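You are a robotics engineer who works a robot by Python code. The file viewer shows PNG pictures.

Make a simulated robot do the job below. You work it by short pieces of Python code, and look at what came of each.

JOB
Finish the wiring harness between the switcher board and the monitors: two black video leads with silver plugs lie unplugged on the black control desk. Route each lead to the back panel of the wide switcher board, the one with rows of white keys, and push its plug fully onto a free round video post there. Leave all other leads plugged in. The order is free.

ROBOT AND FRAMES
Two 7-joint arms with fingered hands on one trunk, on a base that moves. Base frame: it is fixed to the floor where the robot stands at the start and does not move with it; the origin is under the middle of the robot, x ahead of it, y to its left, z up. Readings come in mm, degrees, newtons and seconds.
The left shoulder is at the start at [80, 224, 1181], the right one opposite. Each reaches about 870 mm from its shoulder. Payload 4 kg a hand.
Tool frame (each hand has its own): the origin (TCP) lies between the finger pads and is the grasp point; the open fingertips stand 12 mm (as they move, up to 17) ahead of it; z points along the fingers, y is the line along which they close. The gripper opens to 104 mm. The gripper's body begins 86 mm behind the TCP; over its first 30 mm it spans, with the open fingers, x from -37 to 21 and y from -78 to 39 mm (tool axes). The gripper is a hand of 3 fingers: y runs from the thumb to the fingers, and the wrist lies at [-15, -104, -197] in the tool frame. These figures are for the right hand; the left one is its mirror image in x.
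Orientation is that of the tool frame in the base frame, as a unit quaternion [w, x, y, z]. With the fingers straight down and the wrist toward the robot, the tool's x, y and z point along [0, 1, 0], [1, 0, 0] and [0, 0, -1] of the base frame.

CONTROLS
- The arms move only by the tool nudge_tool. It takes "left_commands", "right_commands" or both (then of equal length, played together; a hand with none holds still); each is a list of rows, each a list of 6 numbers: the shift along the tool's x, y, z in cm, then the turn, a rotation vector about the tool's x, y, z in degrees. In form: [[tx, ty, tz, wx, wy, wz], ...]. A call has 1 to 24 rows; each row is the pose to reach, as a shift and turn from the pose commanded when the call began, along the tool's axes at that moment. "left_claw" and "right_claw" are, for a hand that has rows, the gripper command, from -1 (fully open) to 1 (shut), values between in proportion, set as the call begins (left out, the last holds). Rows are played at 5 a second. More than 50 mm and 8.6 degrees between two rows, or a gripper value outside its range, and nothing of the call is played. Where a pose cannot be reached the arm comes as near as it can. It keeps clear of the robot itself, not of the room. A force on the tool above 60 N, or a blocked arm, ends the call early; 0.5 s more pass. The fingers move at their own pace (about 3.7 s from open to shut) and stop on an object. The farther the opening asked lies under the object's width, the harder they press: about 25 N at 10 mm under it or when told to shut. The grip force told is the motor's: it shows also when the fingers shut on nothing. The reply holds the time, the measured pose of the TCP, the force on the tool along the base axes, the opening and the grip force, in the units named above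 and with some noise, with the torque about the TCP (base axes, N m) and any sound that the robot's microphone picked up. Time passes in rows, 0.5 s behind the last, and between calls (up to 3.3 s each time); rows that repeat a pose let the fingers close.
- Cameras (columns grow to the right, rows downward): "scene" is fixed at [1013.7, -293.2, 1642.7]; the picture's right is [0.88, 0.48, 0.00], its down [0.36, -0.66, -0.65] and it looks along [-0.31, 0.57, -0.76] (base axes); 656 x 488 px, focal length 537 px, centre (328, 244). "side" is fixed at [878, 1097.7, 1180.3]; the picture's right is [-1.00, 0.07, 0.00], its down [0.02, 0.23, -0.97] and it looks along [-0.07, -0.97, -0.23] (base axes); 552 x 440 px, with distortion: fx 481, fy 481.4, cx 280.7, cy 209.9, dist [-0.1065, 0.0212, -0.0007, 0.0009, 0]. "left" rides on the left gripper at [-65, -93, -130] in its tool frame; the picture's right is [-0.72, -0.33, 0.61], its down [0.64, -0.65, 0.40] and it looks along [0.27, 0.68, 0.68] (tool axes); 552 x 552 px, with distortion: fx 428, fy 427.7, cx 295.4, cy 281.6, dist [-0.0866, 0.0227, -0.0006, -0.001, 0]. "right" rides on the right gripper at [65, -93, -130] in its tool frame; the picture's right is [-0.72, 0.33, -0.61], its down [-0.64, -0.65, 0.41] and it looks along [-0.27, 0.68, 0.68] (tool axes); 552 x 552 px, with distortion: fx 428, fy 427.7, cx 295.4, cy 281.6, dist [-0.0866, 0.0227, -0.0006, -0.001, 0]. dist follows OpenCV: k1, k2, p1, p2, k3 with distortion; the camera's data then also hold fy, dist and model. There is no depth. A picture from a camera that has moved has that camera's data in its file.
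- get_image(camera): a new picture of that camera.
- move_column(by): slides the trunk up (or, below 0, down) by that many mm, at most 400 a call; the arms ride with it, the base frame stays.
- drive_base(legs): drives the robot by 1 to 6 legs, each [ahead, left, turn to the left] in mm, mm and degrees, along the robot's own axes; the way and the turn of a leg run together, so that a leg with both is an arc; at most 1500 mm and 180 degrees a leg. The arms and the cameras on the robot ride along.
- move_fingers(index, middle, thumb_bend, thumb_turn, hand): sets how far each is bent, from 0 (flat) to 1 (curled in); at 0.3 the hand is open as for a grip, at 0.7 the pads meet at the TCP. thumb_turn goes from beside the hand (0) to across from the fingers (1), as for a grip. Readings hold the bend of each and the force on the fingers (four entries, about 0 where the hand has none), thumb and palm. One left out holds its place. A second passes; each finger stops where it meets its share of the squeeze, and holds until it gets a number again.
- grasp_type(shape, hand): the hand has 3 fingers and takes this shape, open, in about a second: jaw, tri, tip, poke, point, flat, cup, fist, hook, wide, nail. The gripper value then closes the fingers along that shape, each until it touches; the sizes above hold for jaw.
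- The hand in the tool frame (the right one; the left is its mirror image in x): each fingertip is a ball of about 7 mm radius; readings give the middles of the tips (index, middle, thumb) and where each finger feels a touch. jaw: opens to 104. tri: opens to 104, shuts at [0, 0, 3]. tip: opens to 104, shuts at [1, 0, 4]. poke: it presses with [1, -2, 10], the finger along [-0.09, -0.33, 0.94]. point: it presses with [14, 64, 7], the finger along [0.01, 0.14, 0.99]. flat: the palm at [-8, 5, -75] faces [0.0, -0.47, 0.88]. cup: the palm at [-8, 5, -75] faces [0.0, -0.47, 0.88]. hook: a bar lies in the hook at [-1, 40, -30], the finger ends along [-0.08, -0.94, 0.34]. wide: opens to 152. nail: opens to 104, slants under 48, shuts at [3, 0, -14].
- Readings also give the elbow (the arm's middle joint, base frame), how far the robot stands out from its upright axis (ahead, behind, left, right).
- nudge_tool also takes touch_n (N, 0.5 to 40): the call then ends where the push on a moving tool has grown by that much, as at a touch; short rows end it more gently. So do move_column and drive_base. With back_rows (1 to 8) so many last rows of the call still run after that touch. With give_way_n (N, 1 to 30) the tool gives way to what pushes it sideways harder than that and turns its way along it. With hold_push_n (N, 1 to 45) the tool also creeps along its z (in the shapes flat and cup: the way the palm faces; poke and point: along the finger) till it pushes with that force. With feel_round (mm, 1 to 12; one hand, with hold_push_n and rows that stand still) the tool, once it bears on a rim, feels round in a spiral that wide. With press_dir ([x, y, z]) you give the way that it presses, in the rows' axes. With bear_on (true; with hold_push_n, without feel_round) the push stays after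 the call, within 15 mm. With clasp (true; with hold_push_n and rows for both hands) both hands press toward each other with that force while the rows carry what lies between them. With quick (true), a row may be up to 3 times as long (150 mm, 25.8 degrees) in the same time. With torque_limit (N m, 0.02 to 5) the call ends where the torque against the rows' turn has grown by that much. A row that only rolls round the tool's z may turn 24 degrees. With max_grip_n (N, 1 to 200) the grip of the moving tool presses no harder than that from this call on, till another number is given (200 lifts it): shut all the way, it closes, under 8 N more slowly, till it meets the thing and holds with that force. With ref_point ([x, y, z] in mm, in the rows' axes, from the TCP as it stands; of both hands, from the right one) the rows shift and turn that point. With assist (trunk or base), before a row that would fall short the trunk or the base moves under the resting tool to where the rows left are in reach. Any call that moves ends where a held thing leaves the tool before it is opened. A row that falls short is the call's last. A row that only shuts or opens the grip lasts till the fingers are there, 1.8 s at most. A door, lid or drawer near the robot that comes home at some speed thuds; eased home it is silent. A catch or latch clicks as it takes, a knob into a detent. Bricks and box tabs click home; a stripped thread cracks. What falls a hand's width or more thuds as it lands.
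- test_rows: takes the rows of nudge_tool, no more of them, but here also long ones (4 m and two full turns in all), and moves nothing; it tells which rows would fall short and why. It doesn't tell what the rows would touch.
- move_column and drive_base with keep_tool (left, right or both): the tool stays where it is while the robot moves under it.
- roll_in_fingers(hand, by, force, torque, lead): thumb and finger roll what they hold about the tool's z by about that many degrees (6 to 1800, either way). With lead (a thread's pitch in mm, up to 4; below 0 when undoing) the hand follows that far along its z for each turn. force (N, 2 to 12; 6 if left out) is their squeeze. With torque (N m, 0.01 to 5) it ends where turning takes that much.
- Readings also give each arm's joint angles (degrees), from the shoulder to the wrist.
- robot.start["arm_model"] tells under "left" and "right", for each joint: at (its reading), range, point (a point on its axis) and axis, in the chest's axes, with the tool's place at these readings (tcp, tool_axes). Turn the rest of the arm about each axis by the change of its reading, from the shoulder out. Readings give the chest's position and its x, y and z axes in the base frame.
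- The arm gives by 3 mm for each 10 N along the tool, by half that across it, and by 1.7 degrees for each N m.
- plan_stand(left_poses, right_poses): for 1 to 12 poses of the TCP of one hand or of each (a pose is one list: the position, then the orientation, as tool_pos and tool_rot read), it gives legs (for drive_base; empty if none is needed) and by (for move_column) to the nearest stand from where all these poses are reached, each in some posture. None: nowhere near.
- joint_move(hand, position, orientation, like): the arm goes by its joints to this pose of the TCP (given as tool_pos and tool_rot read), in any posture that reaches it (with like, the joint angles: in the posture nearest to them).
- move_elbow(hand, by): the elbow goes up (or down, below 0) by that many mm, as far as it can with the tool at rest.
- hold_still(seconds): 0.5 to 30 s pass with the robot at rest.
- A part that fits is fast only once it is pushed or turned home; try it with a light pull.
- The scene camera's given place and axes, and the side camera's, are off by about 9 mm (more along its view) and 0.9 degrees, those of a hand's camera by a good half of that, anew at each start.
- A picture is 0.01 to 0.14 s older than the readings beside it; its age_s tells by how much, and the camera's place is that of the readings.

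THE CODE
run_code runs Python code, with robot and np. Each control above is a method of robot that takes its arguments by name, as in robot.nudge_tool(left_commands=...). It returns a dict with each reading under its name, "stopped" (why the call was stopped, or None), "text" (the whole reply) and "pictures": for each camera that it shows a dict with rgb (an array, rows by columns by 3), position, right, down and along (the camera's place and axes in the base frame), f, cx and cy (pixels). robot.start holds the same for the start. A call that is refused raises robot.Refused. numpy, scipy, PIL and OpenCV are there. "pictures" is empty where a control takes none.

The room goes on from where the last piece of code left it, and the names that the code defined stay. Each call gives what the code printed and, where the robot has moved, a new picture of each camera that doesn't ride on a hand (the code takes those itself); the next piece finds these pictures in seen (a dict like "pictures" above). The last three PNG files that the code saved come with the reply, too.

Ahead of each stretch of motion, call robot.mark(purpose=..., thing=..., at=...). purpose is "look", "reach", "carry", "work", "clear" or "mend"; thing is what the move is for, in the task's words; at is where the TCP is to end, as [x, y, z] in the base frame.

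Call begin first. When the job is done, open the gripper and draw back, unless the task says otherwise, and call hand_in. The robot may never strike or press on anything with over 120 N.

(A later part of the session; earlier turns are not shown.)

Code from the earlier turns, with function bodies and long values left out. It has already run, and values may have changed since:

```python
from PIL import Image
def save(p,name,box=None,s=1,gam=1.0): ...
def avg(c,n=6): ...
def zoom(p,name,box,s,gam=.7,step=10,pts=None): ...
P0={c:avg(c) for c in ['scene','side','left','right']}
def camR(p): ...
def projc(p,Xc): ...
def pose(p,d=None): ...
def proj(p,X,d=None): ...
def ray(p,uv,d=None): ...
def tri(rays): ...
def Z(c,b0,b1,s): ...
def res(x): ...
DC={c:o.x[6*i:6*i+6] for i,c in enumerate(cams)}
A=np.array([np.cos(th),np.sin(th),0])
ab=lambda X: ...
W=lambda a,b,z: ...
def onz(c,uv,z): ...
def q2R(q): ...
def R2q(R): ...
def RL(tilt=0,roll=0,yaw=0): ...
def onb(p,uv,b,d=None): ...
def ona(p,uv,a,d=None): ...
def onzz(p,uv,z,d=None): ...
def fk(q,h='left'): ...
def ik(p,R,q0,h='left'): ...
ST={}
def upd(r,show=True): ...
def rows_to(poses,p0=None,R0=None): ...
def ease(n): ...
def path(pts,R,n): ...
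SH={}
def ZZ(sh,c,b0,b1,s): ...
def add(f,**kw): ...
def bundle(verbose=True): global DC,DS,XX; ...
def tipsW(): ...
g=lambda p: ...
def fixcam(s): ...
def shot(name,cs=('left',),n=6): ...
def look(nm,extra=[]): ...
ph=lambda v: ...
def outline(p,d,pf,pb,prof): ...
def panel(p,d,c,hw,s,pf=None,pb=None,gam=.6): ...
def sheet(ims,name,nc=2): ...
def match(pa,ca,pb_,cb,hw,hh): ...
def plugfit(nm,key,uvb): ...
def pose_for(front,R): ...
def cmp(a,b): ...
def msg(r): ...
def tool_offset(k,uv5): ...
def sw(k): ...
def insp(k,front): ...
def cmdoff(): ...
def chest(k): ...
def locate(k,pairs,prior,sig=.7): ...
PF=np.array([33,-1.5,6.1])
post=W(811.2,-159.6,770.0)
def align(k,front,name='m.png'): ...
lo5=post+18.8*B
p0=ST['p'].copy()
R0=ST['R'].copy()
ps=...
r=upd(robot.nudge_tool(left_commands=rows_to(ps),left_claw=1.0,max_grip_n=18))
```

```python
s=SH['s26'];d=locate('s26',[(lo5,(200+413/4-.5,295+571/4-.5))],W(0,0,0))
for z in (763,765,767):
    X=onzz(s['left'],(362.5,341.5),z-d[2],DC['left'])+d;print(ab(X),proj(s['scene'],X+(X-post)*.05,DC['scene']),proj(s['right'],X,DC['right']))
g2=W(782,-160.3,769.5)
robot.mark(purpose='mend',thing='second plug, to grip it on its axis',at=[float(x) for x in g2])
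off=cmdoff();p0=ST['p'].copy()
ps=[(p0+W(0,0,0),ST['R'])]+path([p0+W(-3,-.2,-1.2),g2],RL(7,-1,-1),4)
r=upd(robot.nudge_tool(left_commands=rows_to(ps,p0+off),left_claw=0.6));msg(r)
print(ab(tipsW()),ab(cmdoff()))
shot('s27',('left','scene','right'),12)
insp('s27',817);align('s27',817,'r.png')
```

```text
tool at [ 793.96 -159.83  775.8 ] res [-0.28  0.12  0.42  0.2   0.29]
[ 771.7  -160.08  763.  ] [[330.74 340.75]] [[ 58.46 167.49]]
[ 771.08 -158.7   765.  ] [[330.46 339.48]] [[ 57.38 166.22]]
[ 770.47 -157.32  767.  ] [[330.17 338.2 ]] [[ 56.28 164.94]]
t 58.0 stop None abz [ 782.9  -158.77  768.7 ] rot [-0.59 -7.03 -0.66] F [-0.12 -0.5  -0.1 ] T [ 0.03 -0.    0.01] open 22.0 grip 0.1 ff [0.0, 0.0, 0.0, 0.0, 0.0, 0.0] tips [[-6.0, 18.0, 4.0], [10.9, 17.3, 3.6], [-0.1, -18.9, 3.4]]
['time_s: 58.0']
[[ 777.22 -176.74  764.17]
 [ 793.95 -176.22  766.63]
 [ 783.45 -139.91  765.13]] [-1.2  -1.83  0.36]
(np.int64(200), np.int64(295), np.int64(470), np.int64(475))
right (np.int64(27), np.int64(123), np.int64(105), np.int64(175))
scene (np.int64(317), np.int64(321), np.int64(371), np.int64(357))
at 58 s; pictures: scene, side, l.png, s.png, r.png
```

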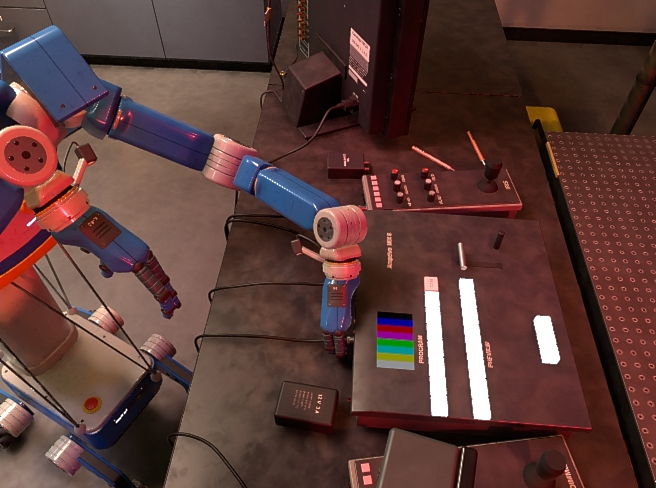

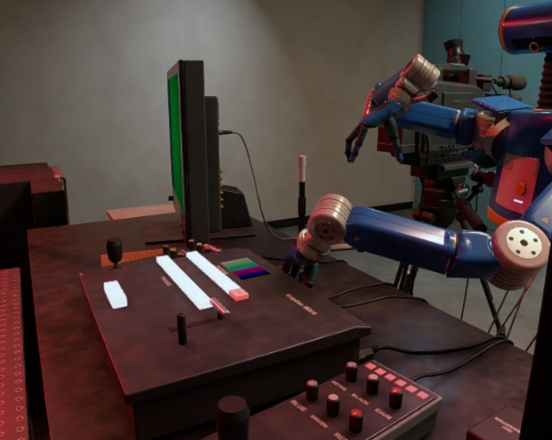

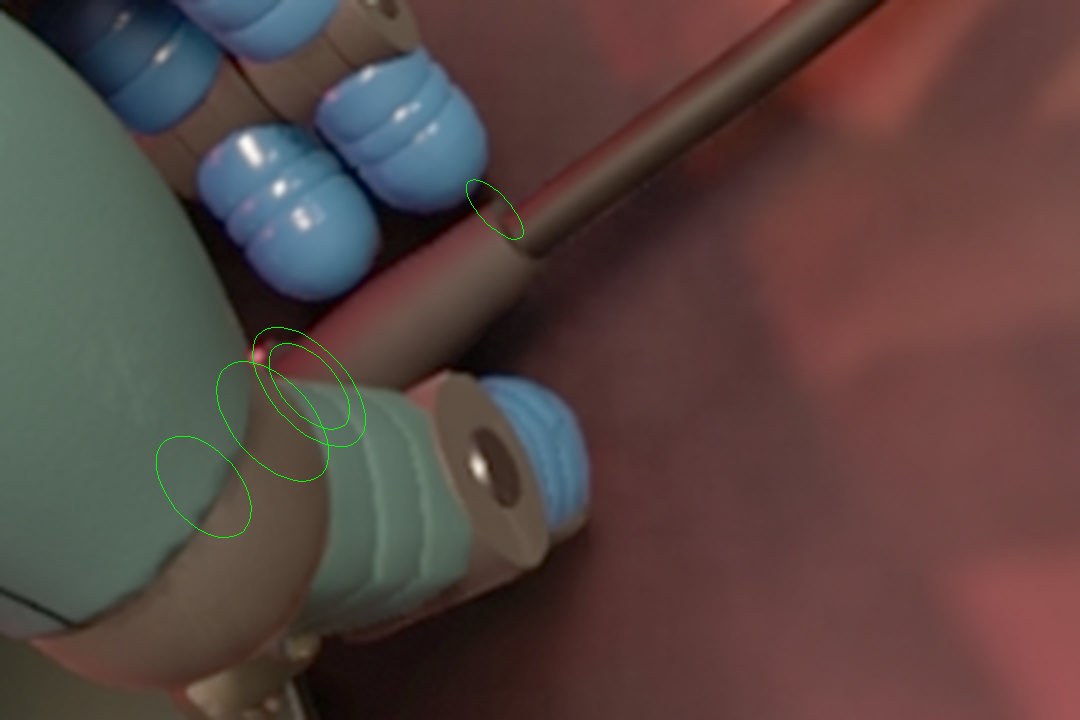

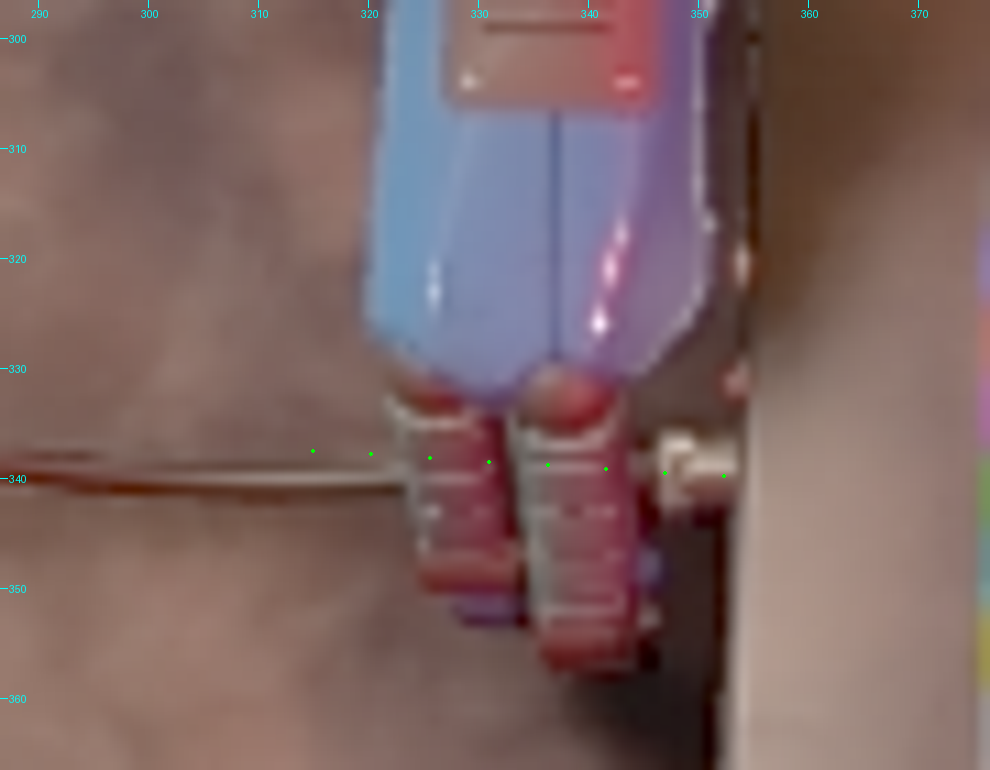

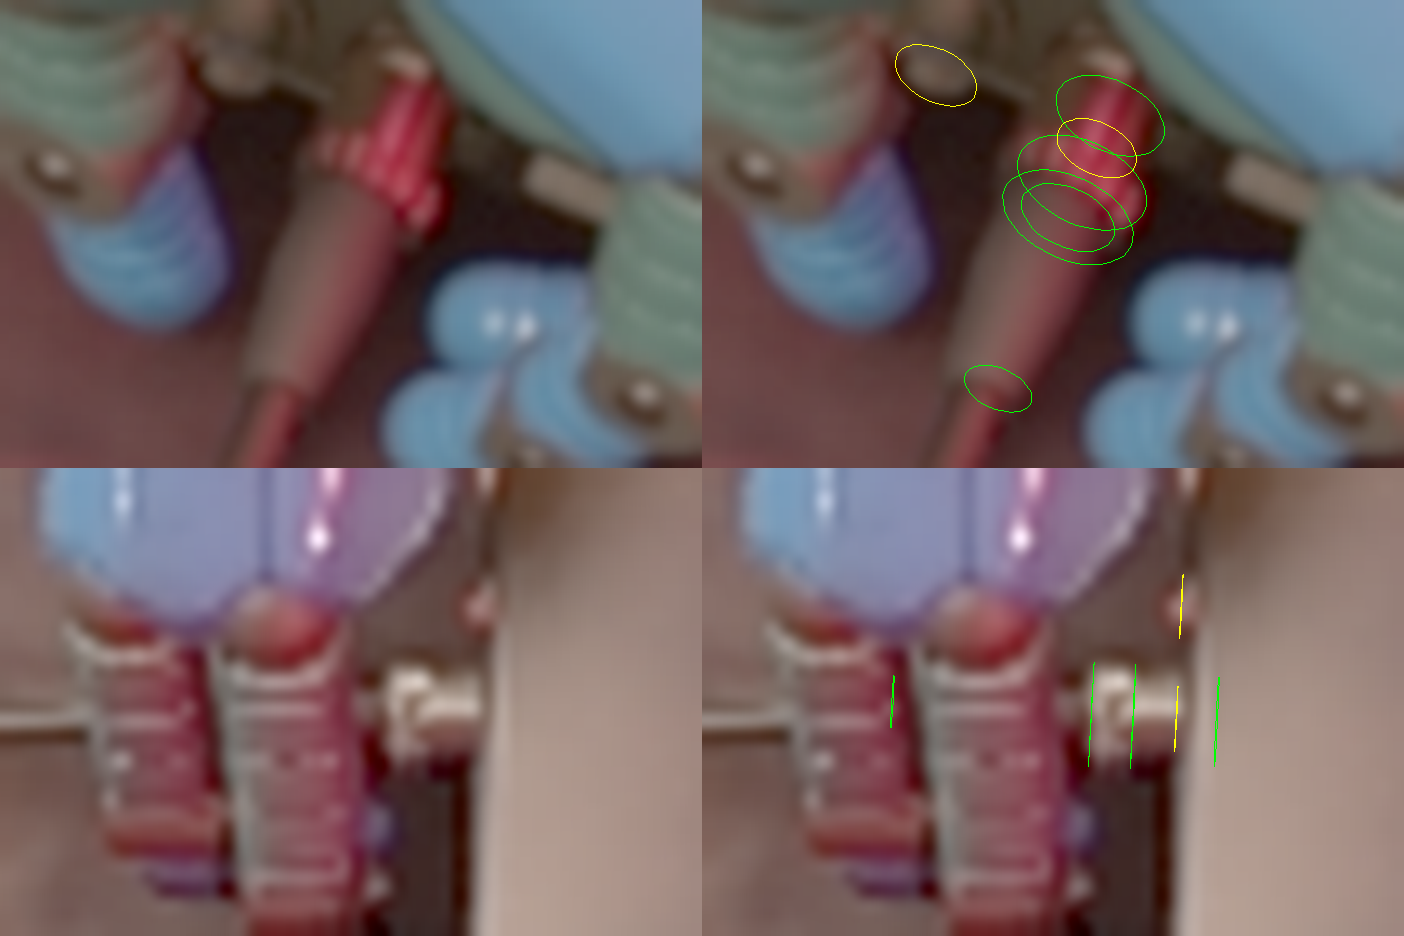

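```python
p0=ST['p'].copy()
robot.mark(purpose='work',thing='press the second plug home on the video post',at=[float(x) for x in W(791,-159,773)])
ps=[(p0,RL(7,-1,-.7)),(p0,RL(7,-1,-.7)),(p0+W(.5,-.3,2.2),RL(4.5,-1,-.7)),(p0+W(2,-.5,3.9),RL(2.3,-1,-.7)),(p0+W(5,0,3.3),RL(2.3,-1,-1.2))]
r=upd(robot.nudge_tool(left_commands=rows_to(ps),left_claw=1.0,max_grip_n=20));msg(r)
print(r.get('left_touch'),ab(cmdoff()))
shot('s28',('left','scene','right'),12)
insp('s28',817);align('s28',817,'r.png')
```

```text
t 59.4 stop None abz [ 784.2  -160.02  772.7 ] rot [-1.35 -2.41 -1.52] F [-5.79  0.56 -0.8 ] T [ 0.02 -0.01 -0.02] open 6.1 grip 20.3 ff [11.9, 7.3, 0.0, 0.0, 19.6, 0.0] tips [[-6.8, 7.8, 3.1], [10.6, 9.4, 3.2], [-1.4, -9.6, 2.8]]
['time_s: 59.4']
[[-7.8, 5.5, 2.3], [11.7, 5.3, 1.3], [-1.6, -6.2, 2.4]] [ 2.38 -0.07 -0.76]
(np.int64(200), np.int64(295), np.int64(470), np.int64(475))
right (np.int64(27), np.int64(122), np.int64(105), np.int64(174))
scene (np.int64(317), np.int64(321), np.int64(371), np.int64(357))
at 59 s; pictures: scene, side, l.png, s.png, r.png
```

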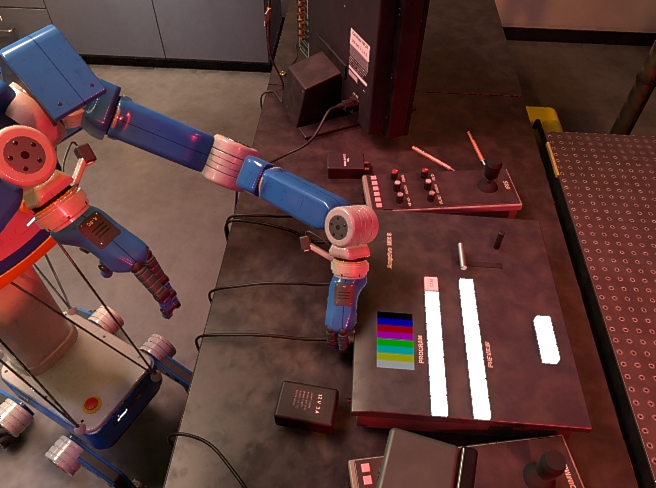

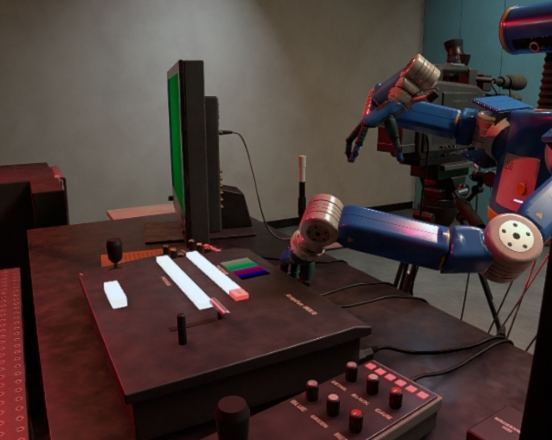

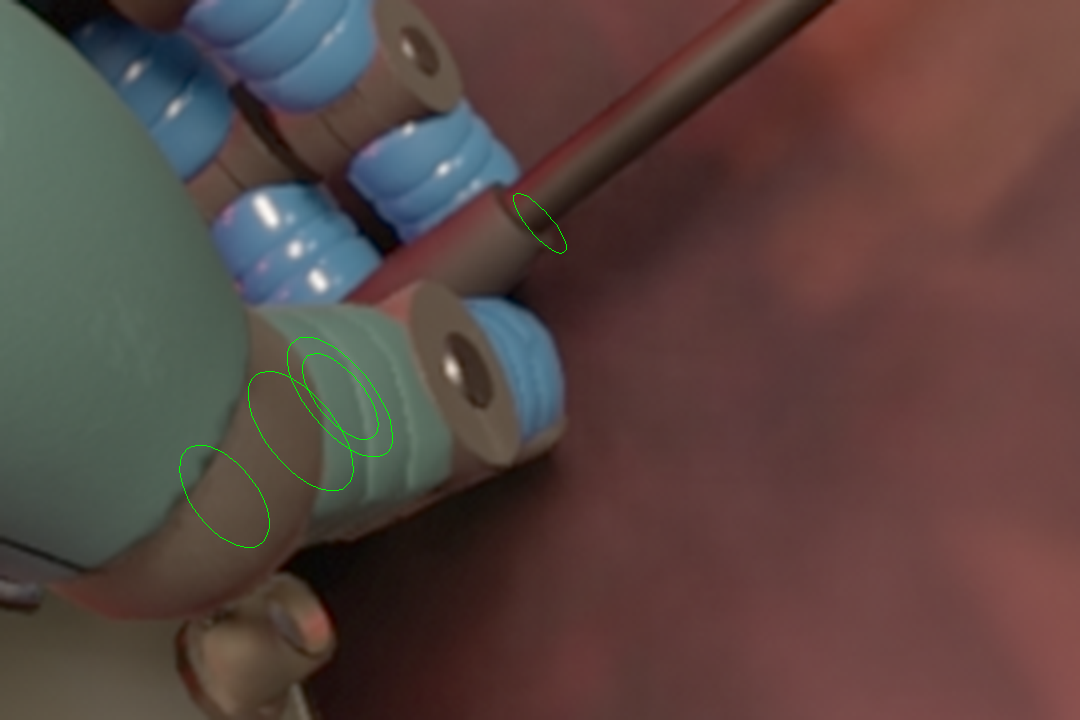

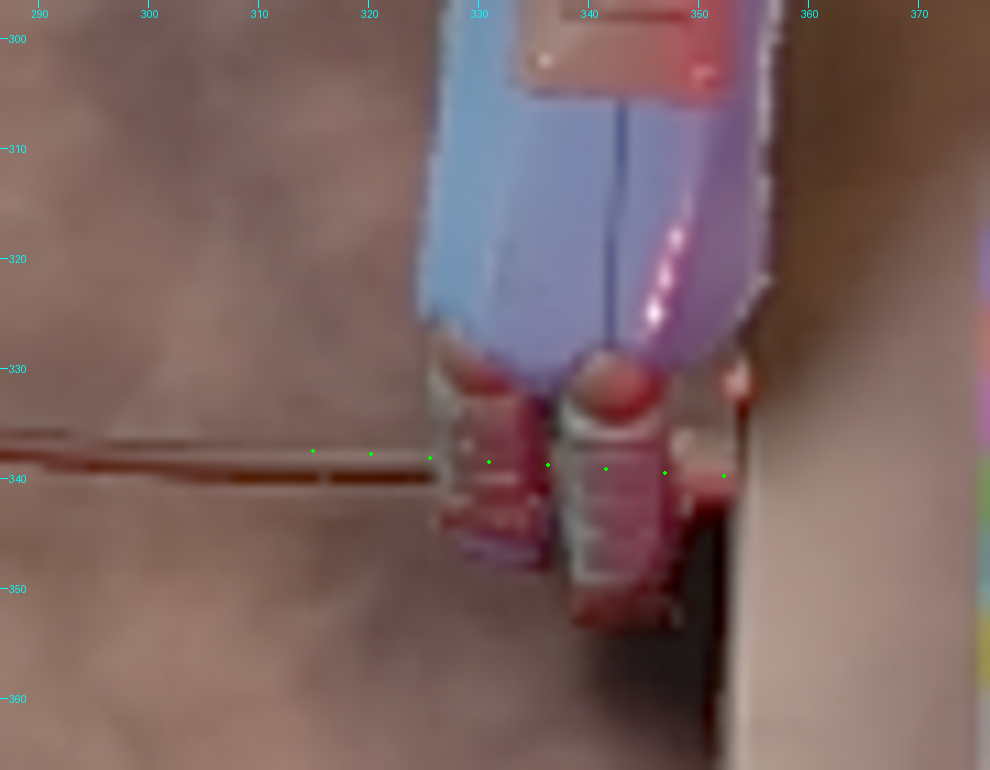

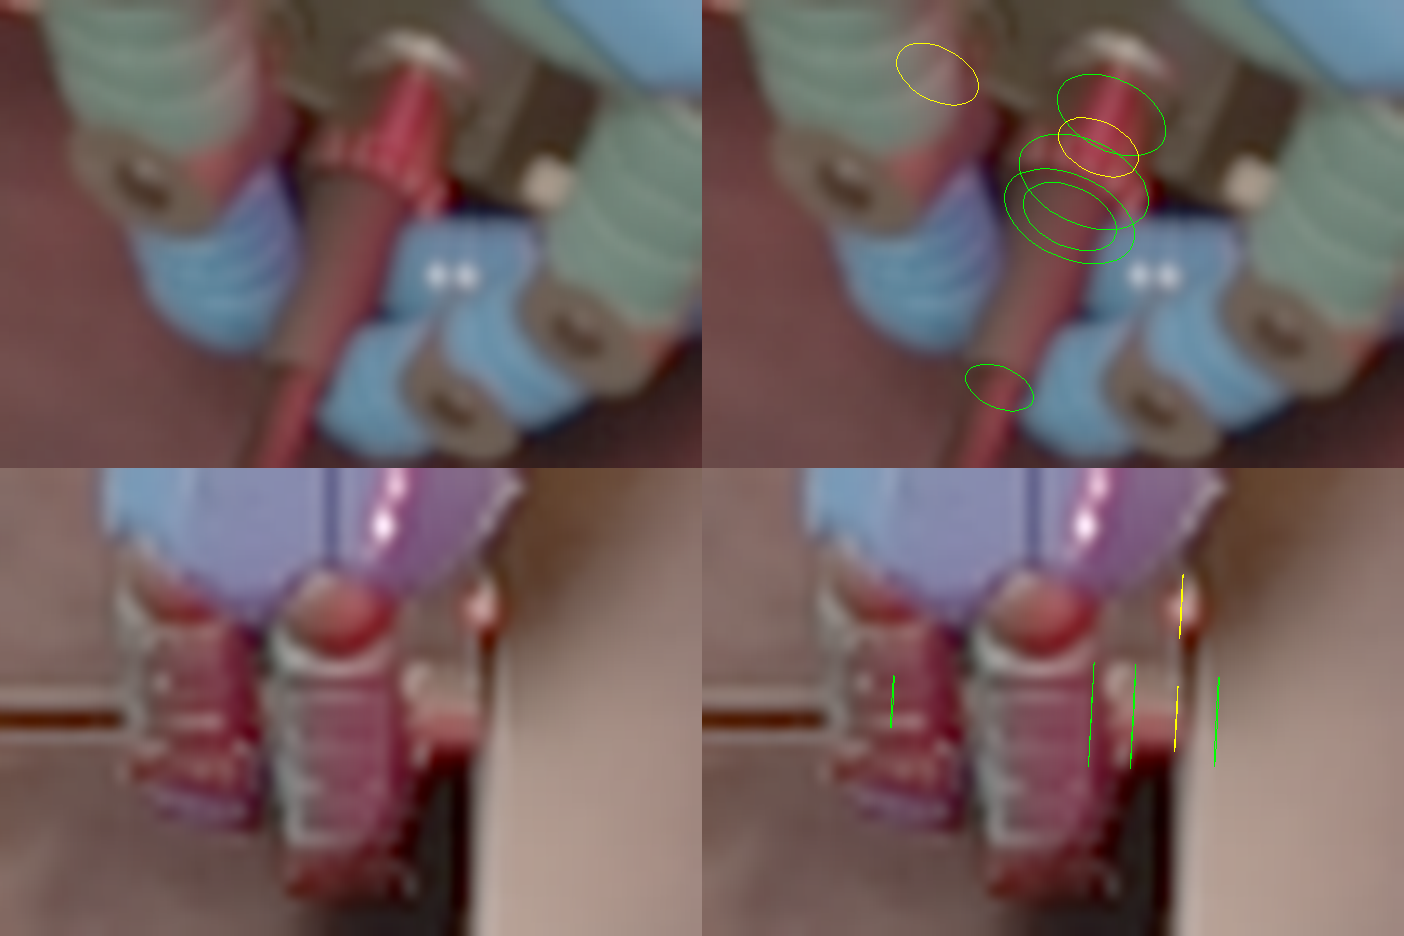

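```python
p0=ST['p'].copy()
ps=[(p0+W(a,b,z),RL(2.5,-1.2,-1.5+y)) for a,b,z,y in [(3,1.3,-.7,-.5),(6,2.4,-1.3,-1.1),(9,3.4,-1.8,-1.7),(11,4.2,-2.0,-2.3),(12.3,5.0,-2.1,-2.8),(13,5.6,-2.1,-3.2)]]
r=upd(robot.nudge_tool(left_commands=rows_to(ps)));msg(r)
print(r.get('left_touch'),ab(cmdoff()))
shot('s29',('left','scene','right'),12)
insp('s29',820.7);align('s29',820.7,'r.png')
```

```text
t 61.0 stop None abz [ 791.11 -159.34  771.5 ] rot [-1.38 -2.04 -4.91] F [-19.88  -3.54  -1.2 ] T [ 0.01 -0.02 -0.17] open 5.7 grip 20.2 ff [13.8, 9.0, 0.0, 0.0, 17.1, 0.1] tips [[-4.7, 10.2, 4.7], [10.5, 9.7, 3.9], [-4.8, -8.0, 2.0]]
['time_s: 61.0', 'heard: snap']
[[-6.1, 6.8, 1.7], [12.5, 6.2, 3.9], [-3.3, -4.4, 1.0]] [ 7.87  4.52 -1.07]
(np.int64(200), np.int64(295), np.int64(470), np.int64(475))
right (np.int64(25), np.int64(121), np.int64(103), np.int64(173))
scene (np.int64(317), np.int64(321), np.int64(371), np.int64(357))
at 61 s; pictures: scene, side, l.png, s.png, r.png
```

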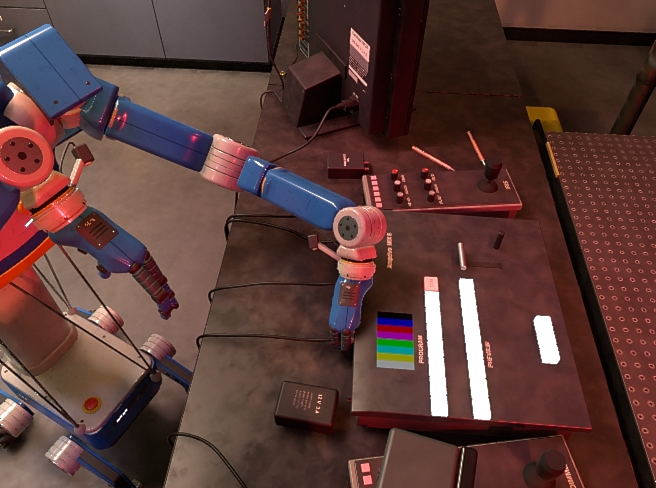

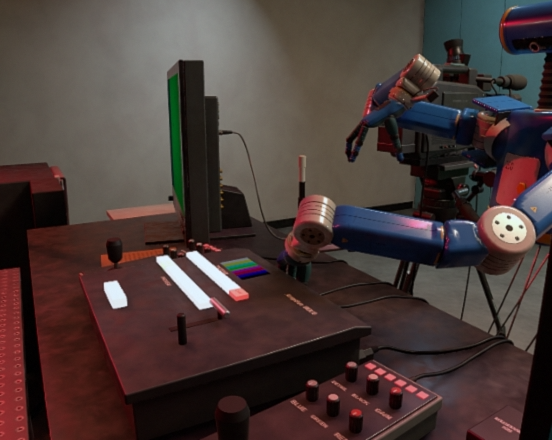

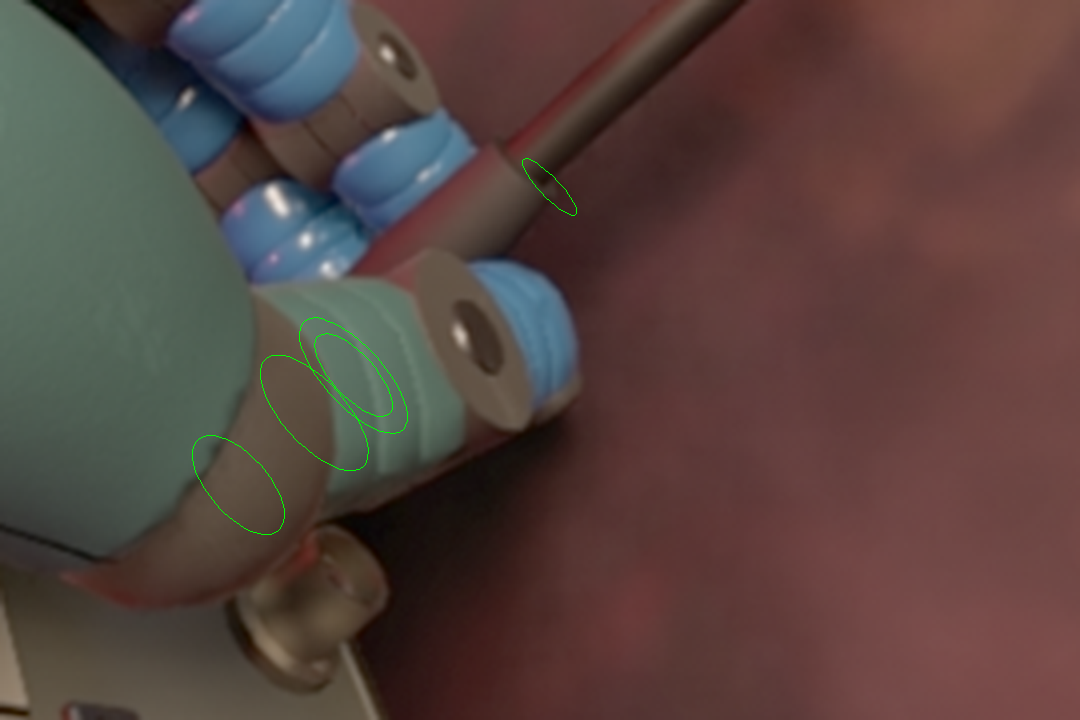

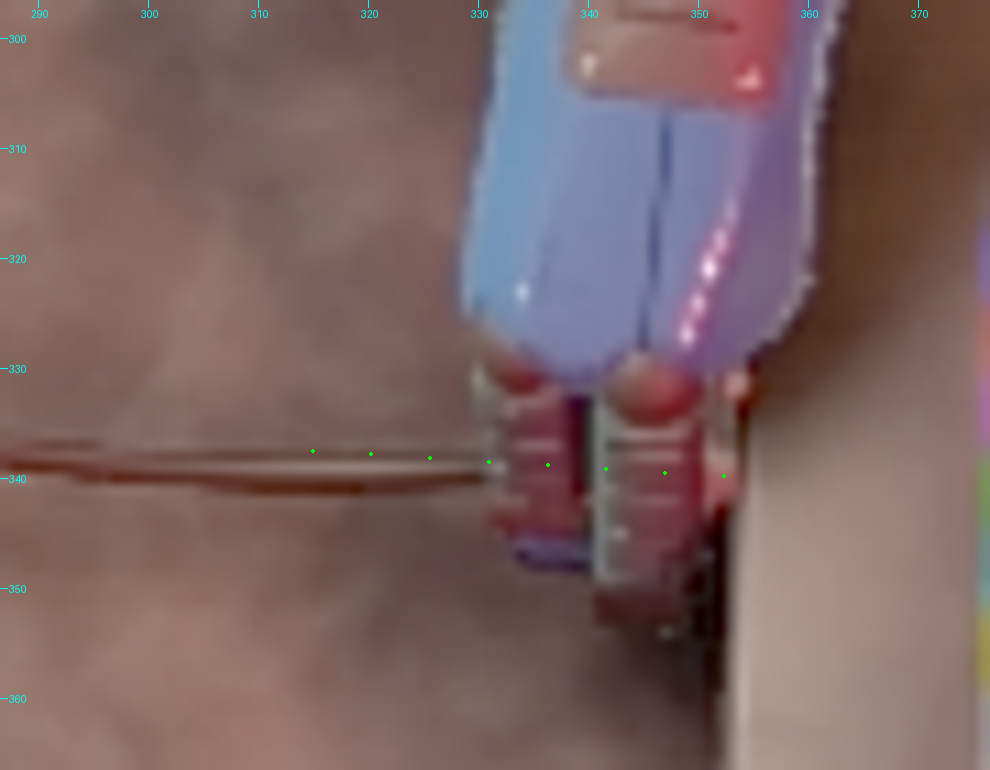

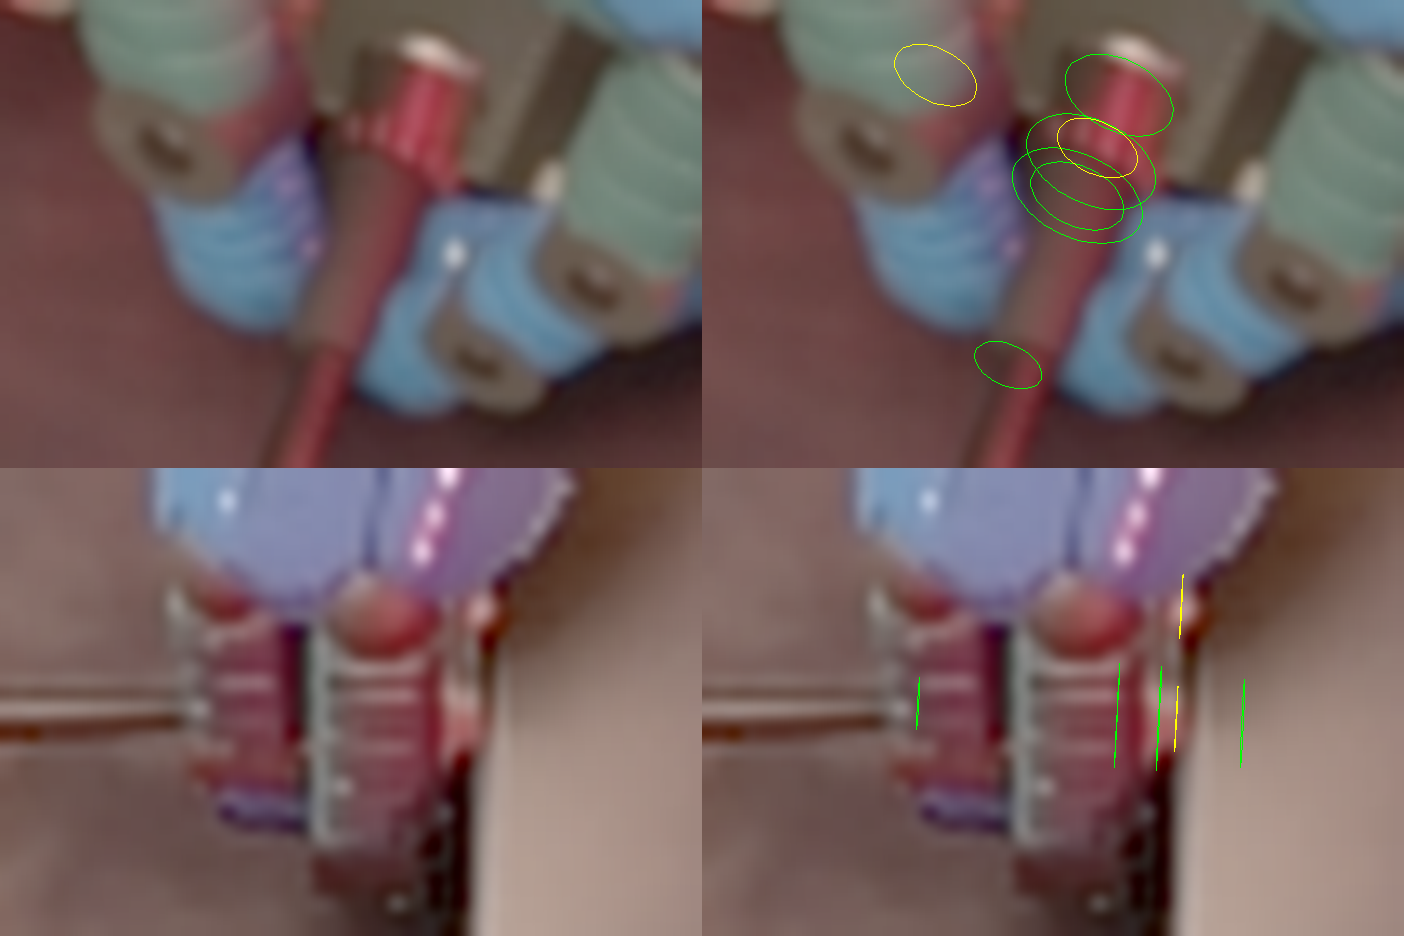

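```python
p0=ST['p'].copy()
robot.mark(purpose='work',thing='check the second plug with a light pull',at=[float(x) for x in p0-4*A])
ps=[(p0+k*W(-14.5,-5.2,1.0),RL(2.4,-1.2,-4.9+1.5*k)) for k in (.25,.55,.8,1,1)]
r=upd(robot.nudge_tool(left_commands=rows_to(ps),left_claw=1.0,max_grip_n=13));msg(r)
print(r.get('left_touch'),ab(cmdoff()))
shot('s30',('left','scene','right'),10)
align('s30',820.7,'r.png')
```

```text
t 62.5 stop None abz [ 788.05 -158.82  771.5 ] rot [-1.17 -2.68 -3.16] F [ 3.89  0.09 -1.6 ] T [ 0.03 -0.01 -0.03] open 4.3 grip 13.3 ff [7.2, 3.6, 0.0, 0.0, 10.1, 0.0] tips [[-6.2, 8.2, 4.6], [11.2, 10.0, 4.8], [-2.7, -9.3, 2.8]]
['time_s: 62.5']
[[-5.2, 6.3, 0.4], [10.6, 5.0, 1.6], [-2.1, -4.2, 0.8]] [-3.47 -1.33  0.14]
right (np.int64(27), np.int64(123), np.int64(105), np.int64(175))
scene (np.int64(317), np.int64(321), np.int64(371), np.int64(357))
at 62 s; pictures: scene, side, r.png
```

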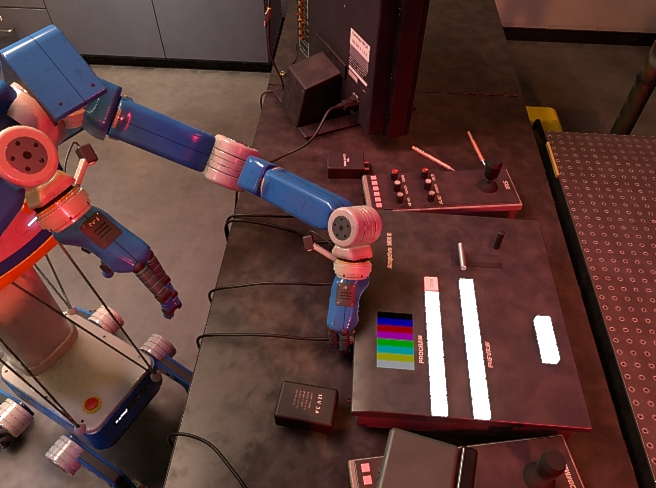

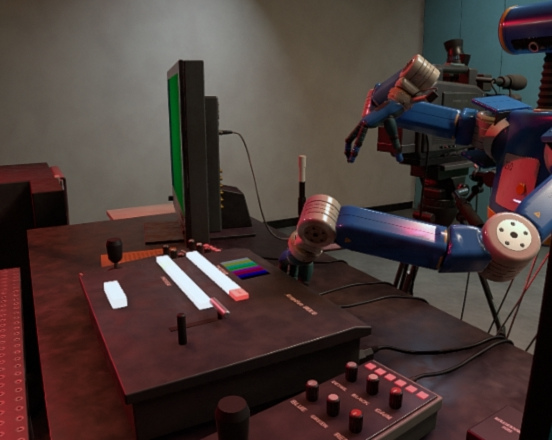

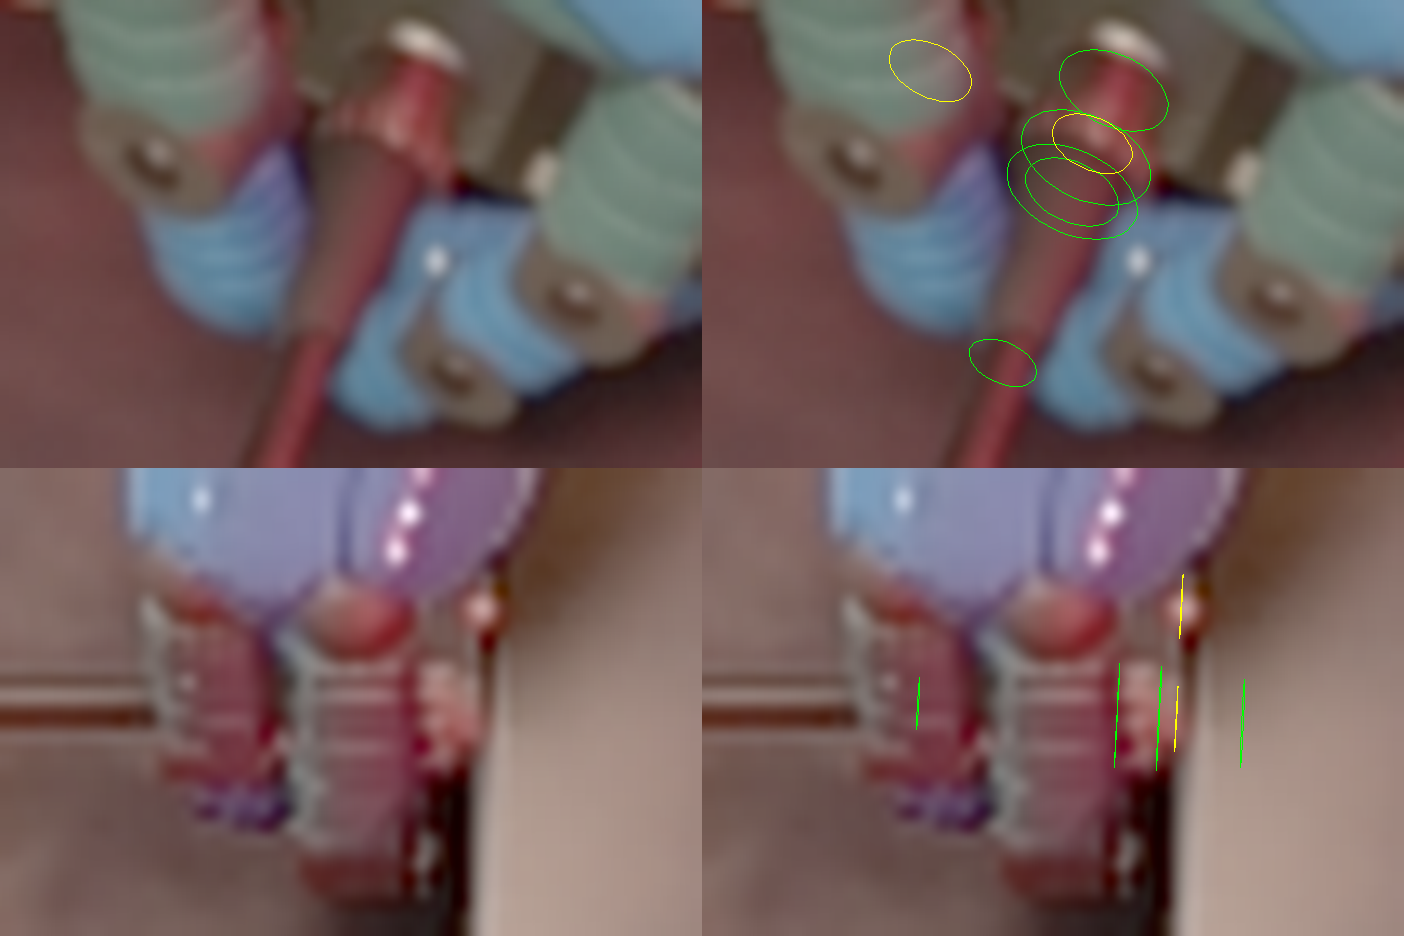

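```python
off=cmdoff();p0=ST['p'].copy();R0=ST['R'].copy()
end=W(680,-70,900)
robot.mark(purpose='clear',thing='second plug and the switcher board',at=[float(x) for x in end])
ps=[(p0+W(-1.5,-.7,0),R0),(p0+W(-2,-1,.5),R0)]
ST['p']=p0+W(-2,-1,.5)
ps+=path([p0+W(-6,-1,14),p0+W(-16,0,36),W(740,-132,855),end],RL(4,0,0),12)
r=upd(robot.nudge_tool(left_commands=rows_to(ps,p0+off,R0),left_claw=-1.0));msg(r)
shot('s31',('left','scene','right','side'),10)
s=SH['s31']
zoom(s['left'],'l.png',(0,0,552,552),2,step=40)
ims=[]
for b,z in((-45,794.4),(-159.6,770)):
    ims.append(panel(s['scene'],DC['scene'],proj(s['scene'],W(790,b,z),DC['scene'])[0],27,12,W(820.7,b,z),W(773.9,b,z))[0])
ims.append(panel(s['right'],DC['right'],(66,148),36,9)[0]);ims.append(panel(s['right'],DC['right'],(296,240),36,9)[0])
sheet(ims,'m.png')
Image.fromarray(np.hstack([np.clip(np.abs(s['scene']['rgb']-P0['scene']['rgb'])*4,0,255).astype(np.uint8),s['scene']['rgb'].astype(np.uint8)])).save('d.png')
```

```text
t 65.7 stop None abz [680.18 -68.71 899.7 ] rot [-0.23 -4.29  0.35] F [ 0.8  0.3 -0.7] T [-0.    0.02  0.01] open 97.1 grip 0.0 ff [0.0, 0.0, 0.0, 0.0, 0.0, 0.1] tips [[-6.2, 55.7, 4.2], [9.9, 59.6, 4.3], [-1.3, -59.0, 1.1]]
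['time_s: 65.7']
at 73 s; pictures: scene, side, l.png, m.png, d.png
```

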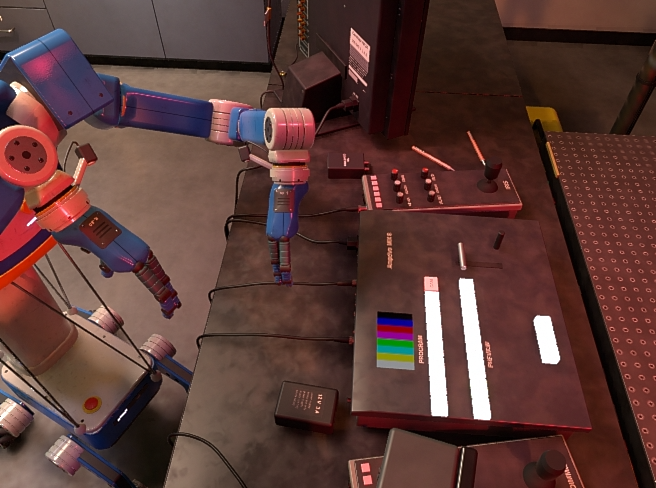

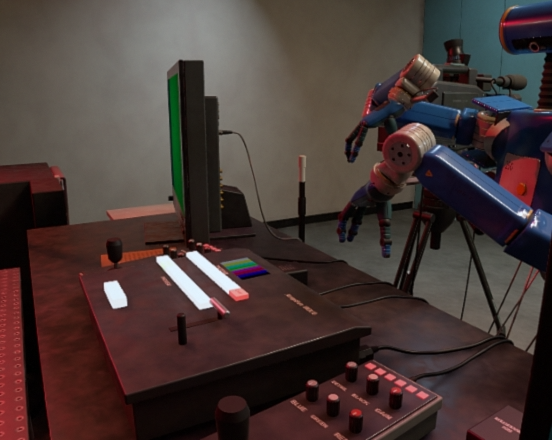

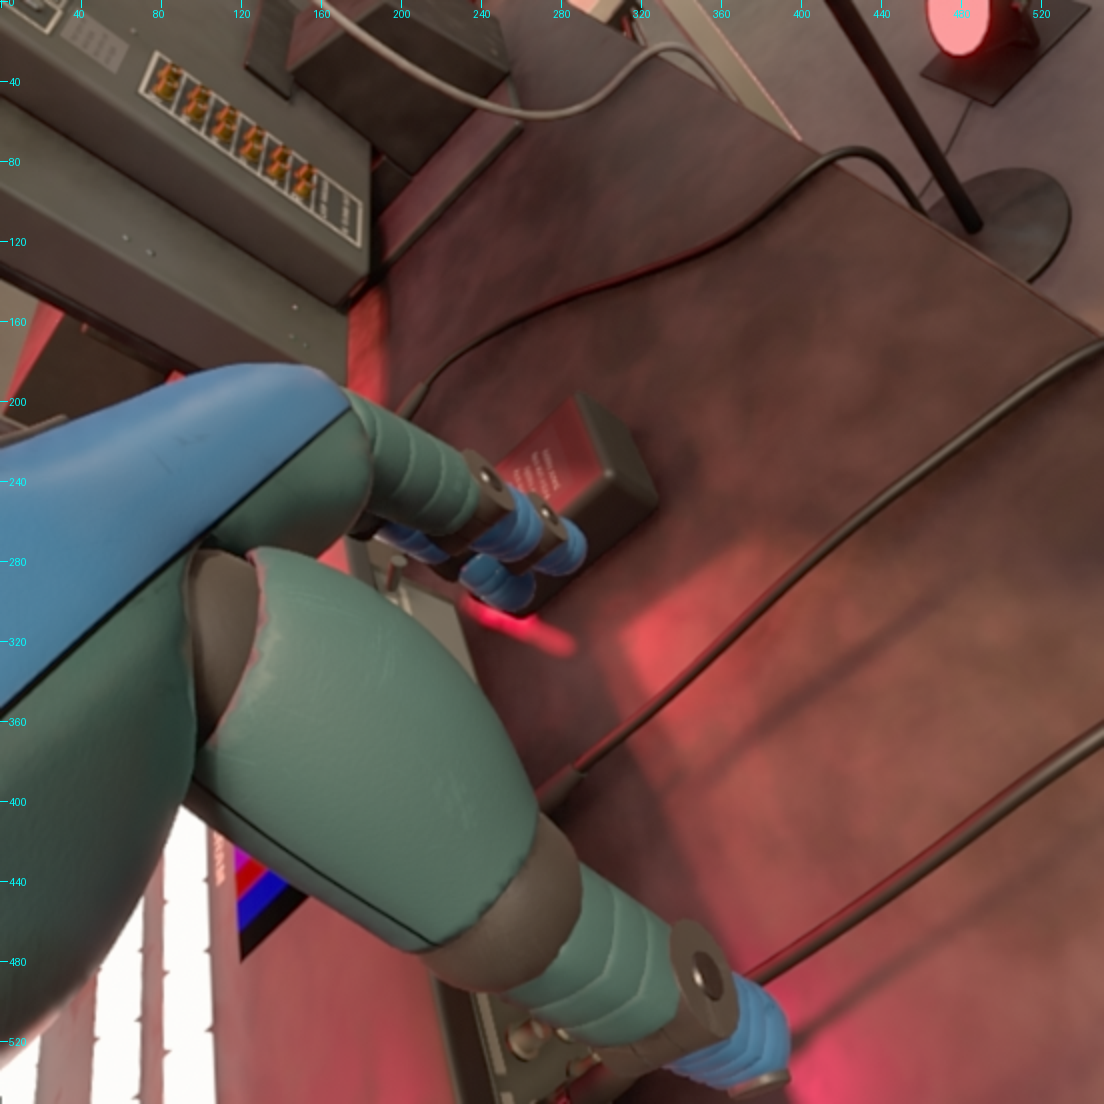

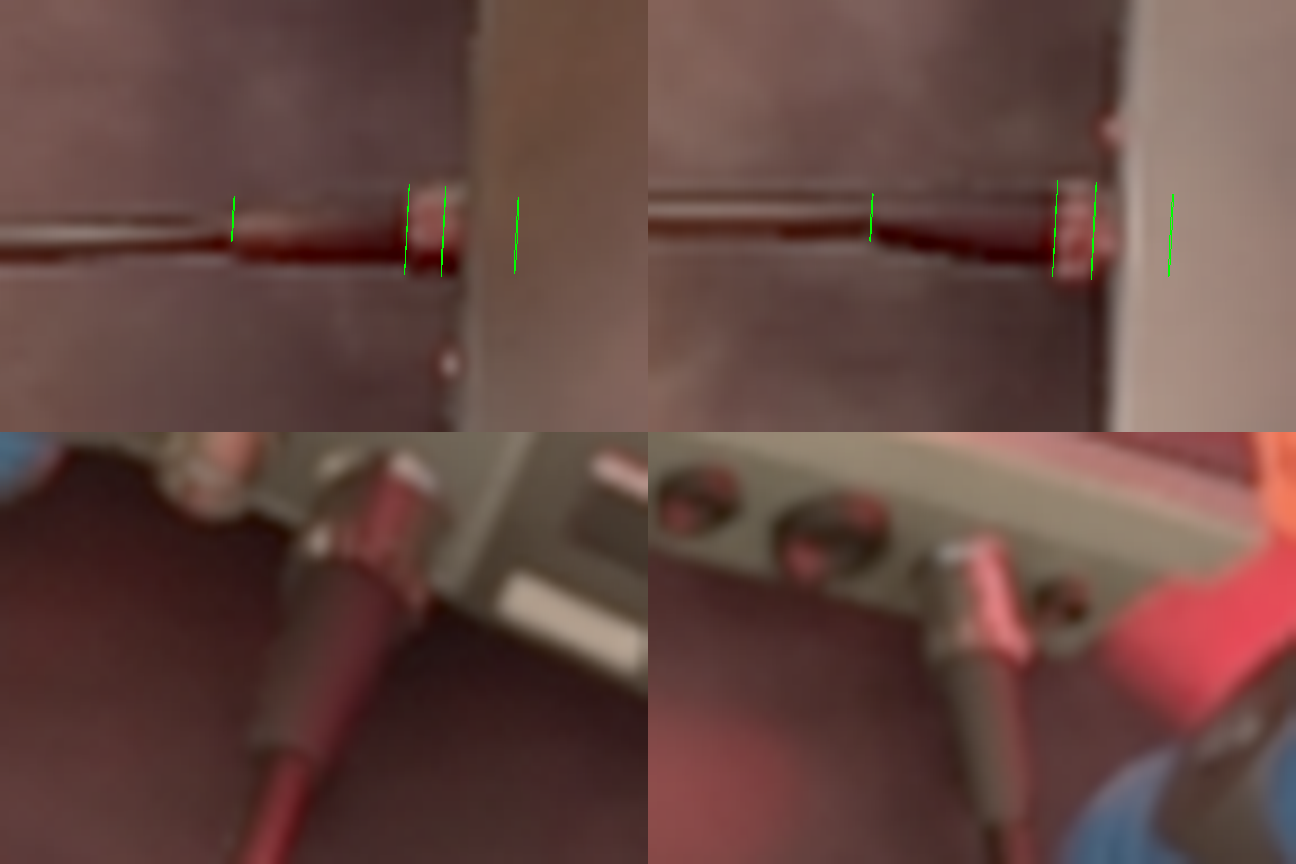

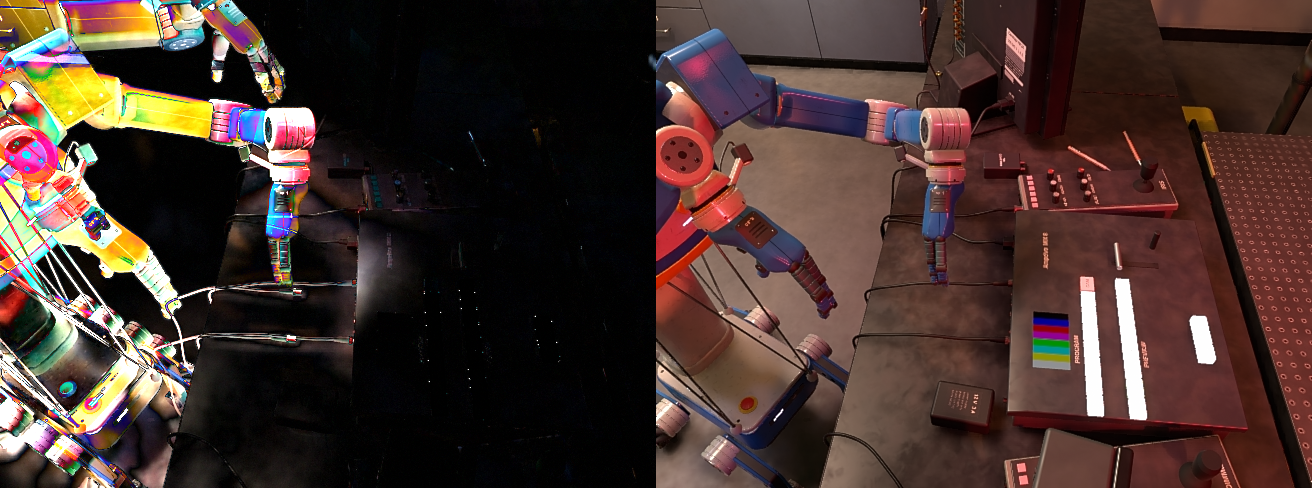

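Request:
hand_in()

```text
Handed in.
```

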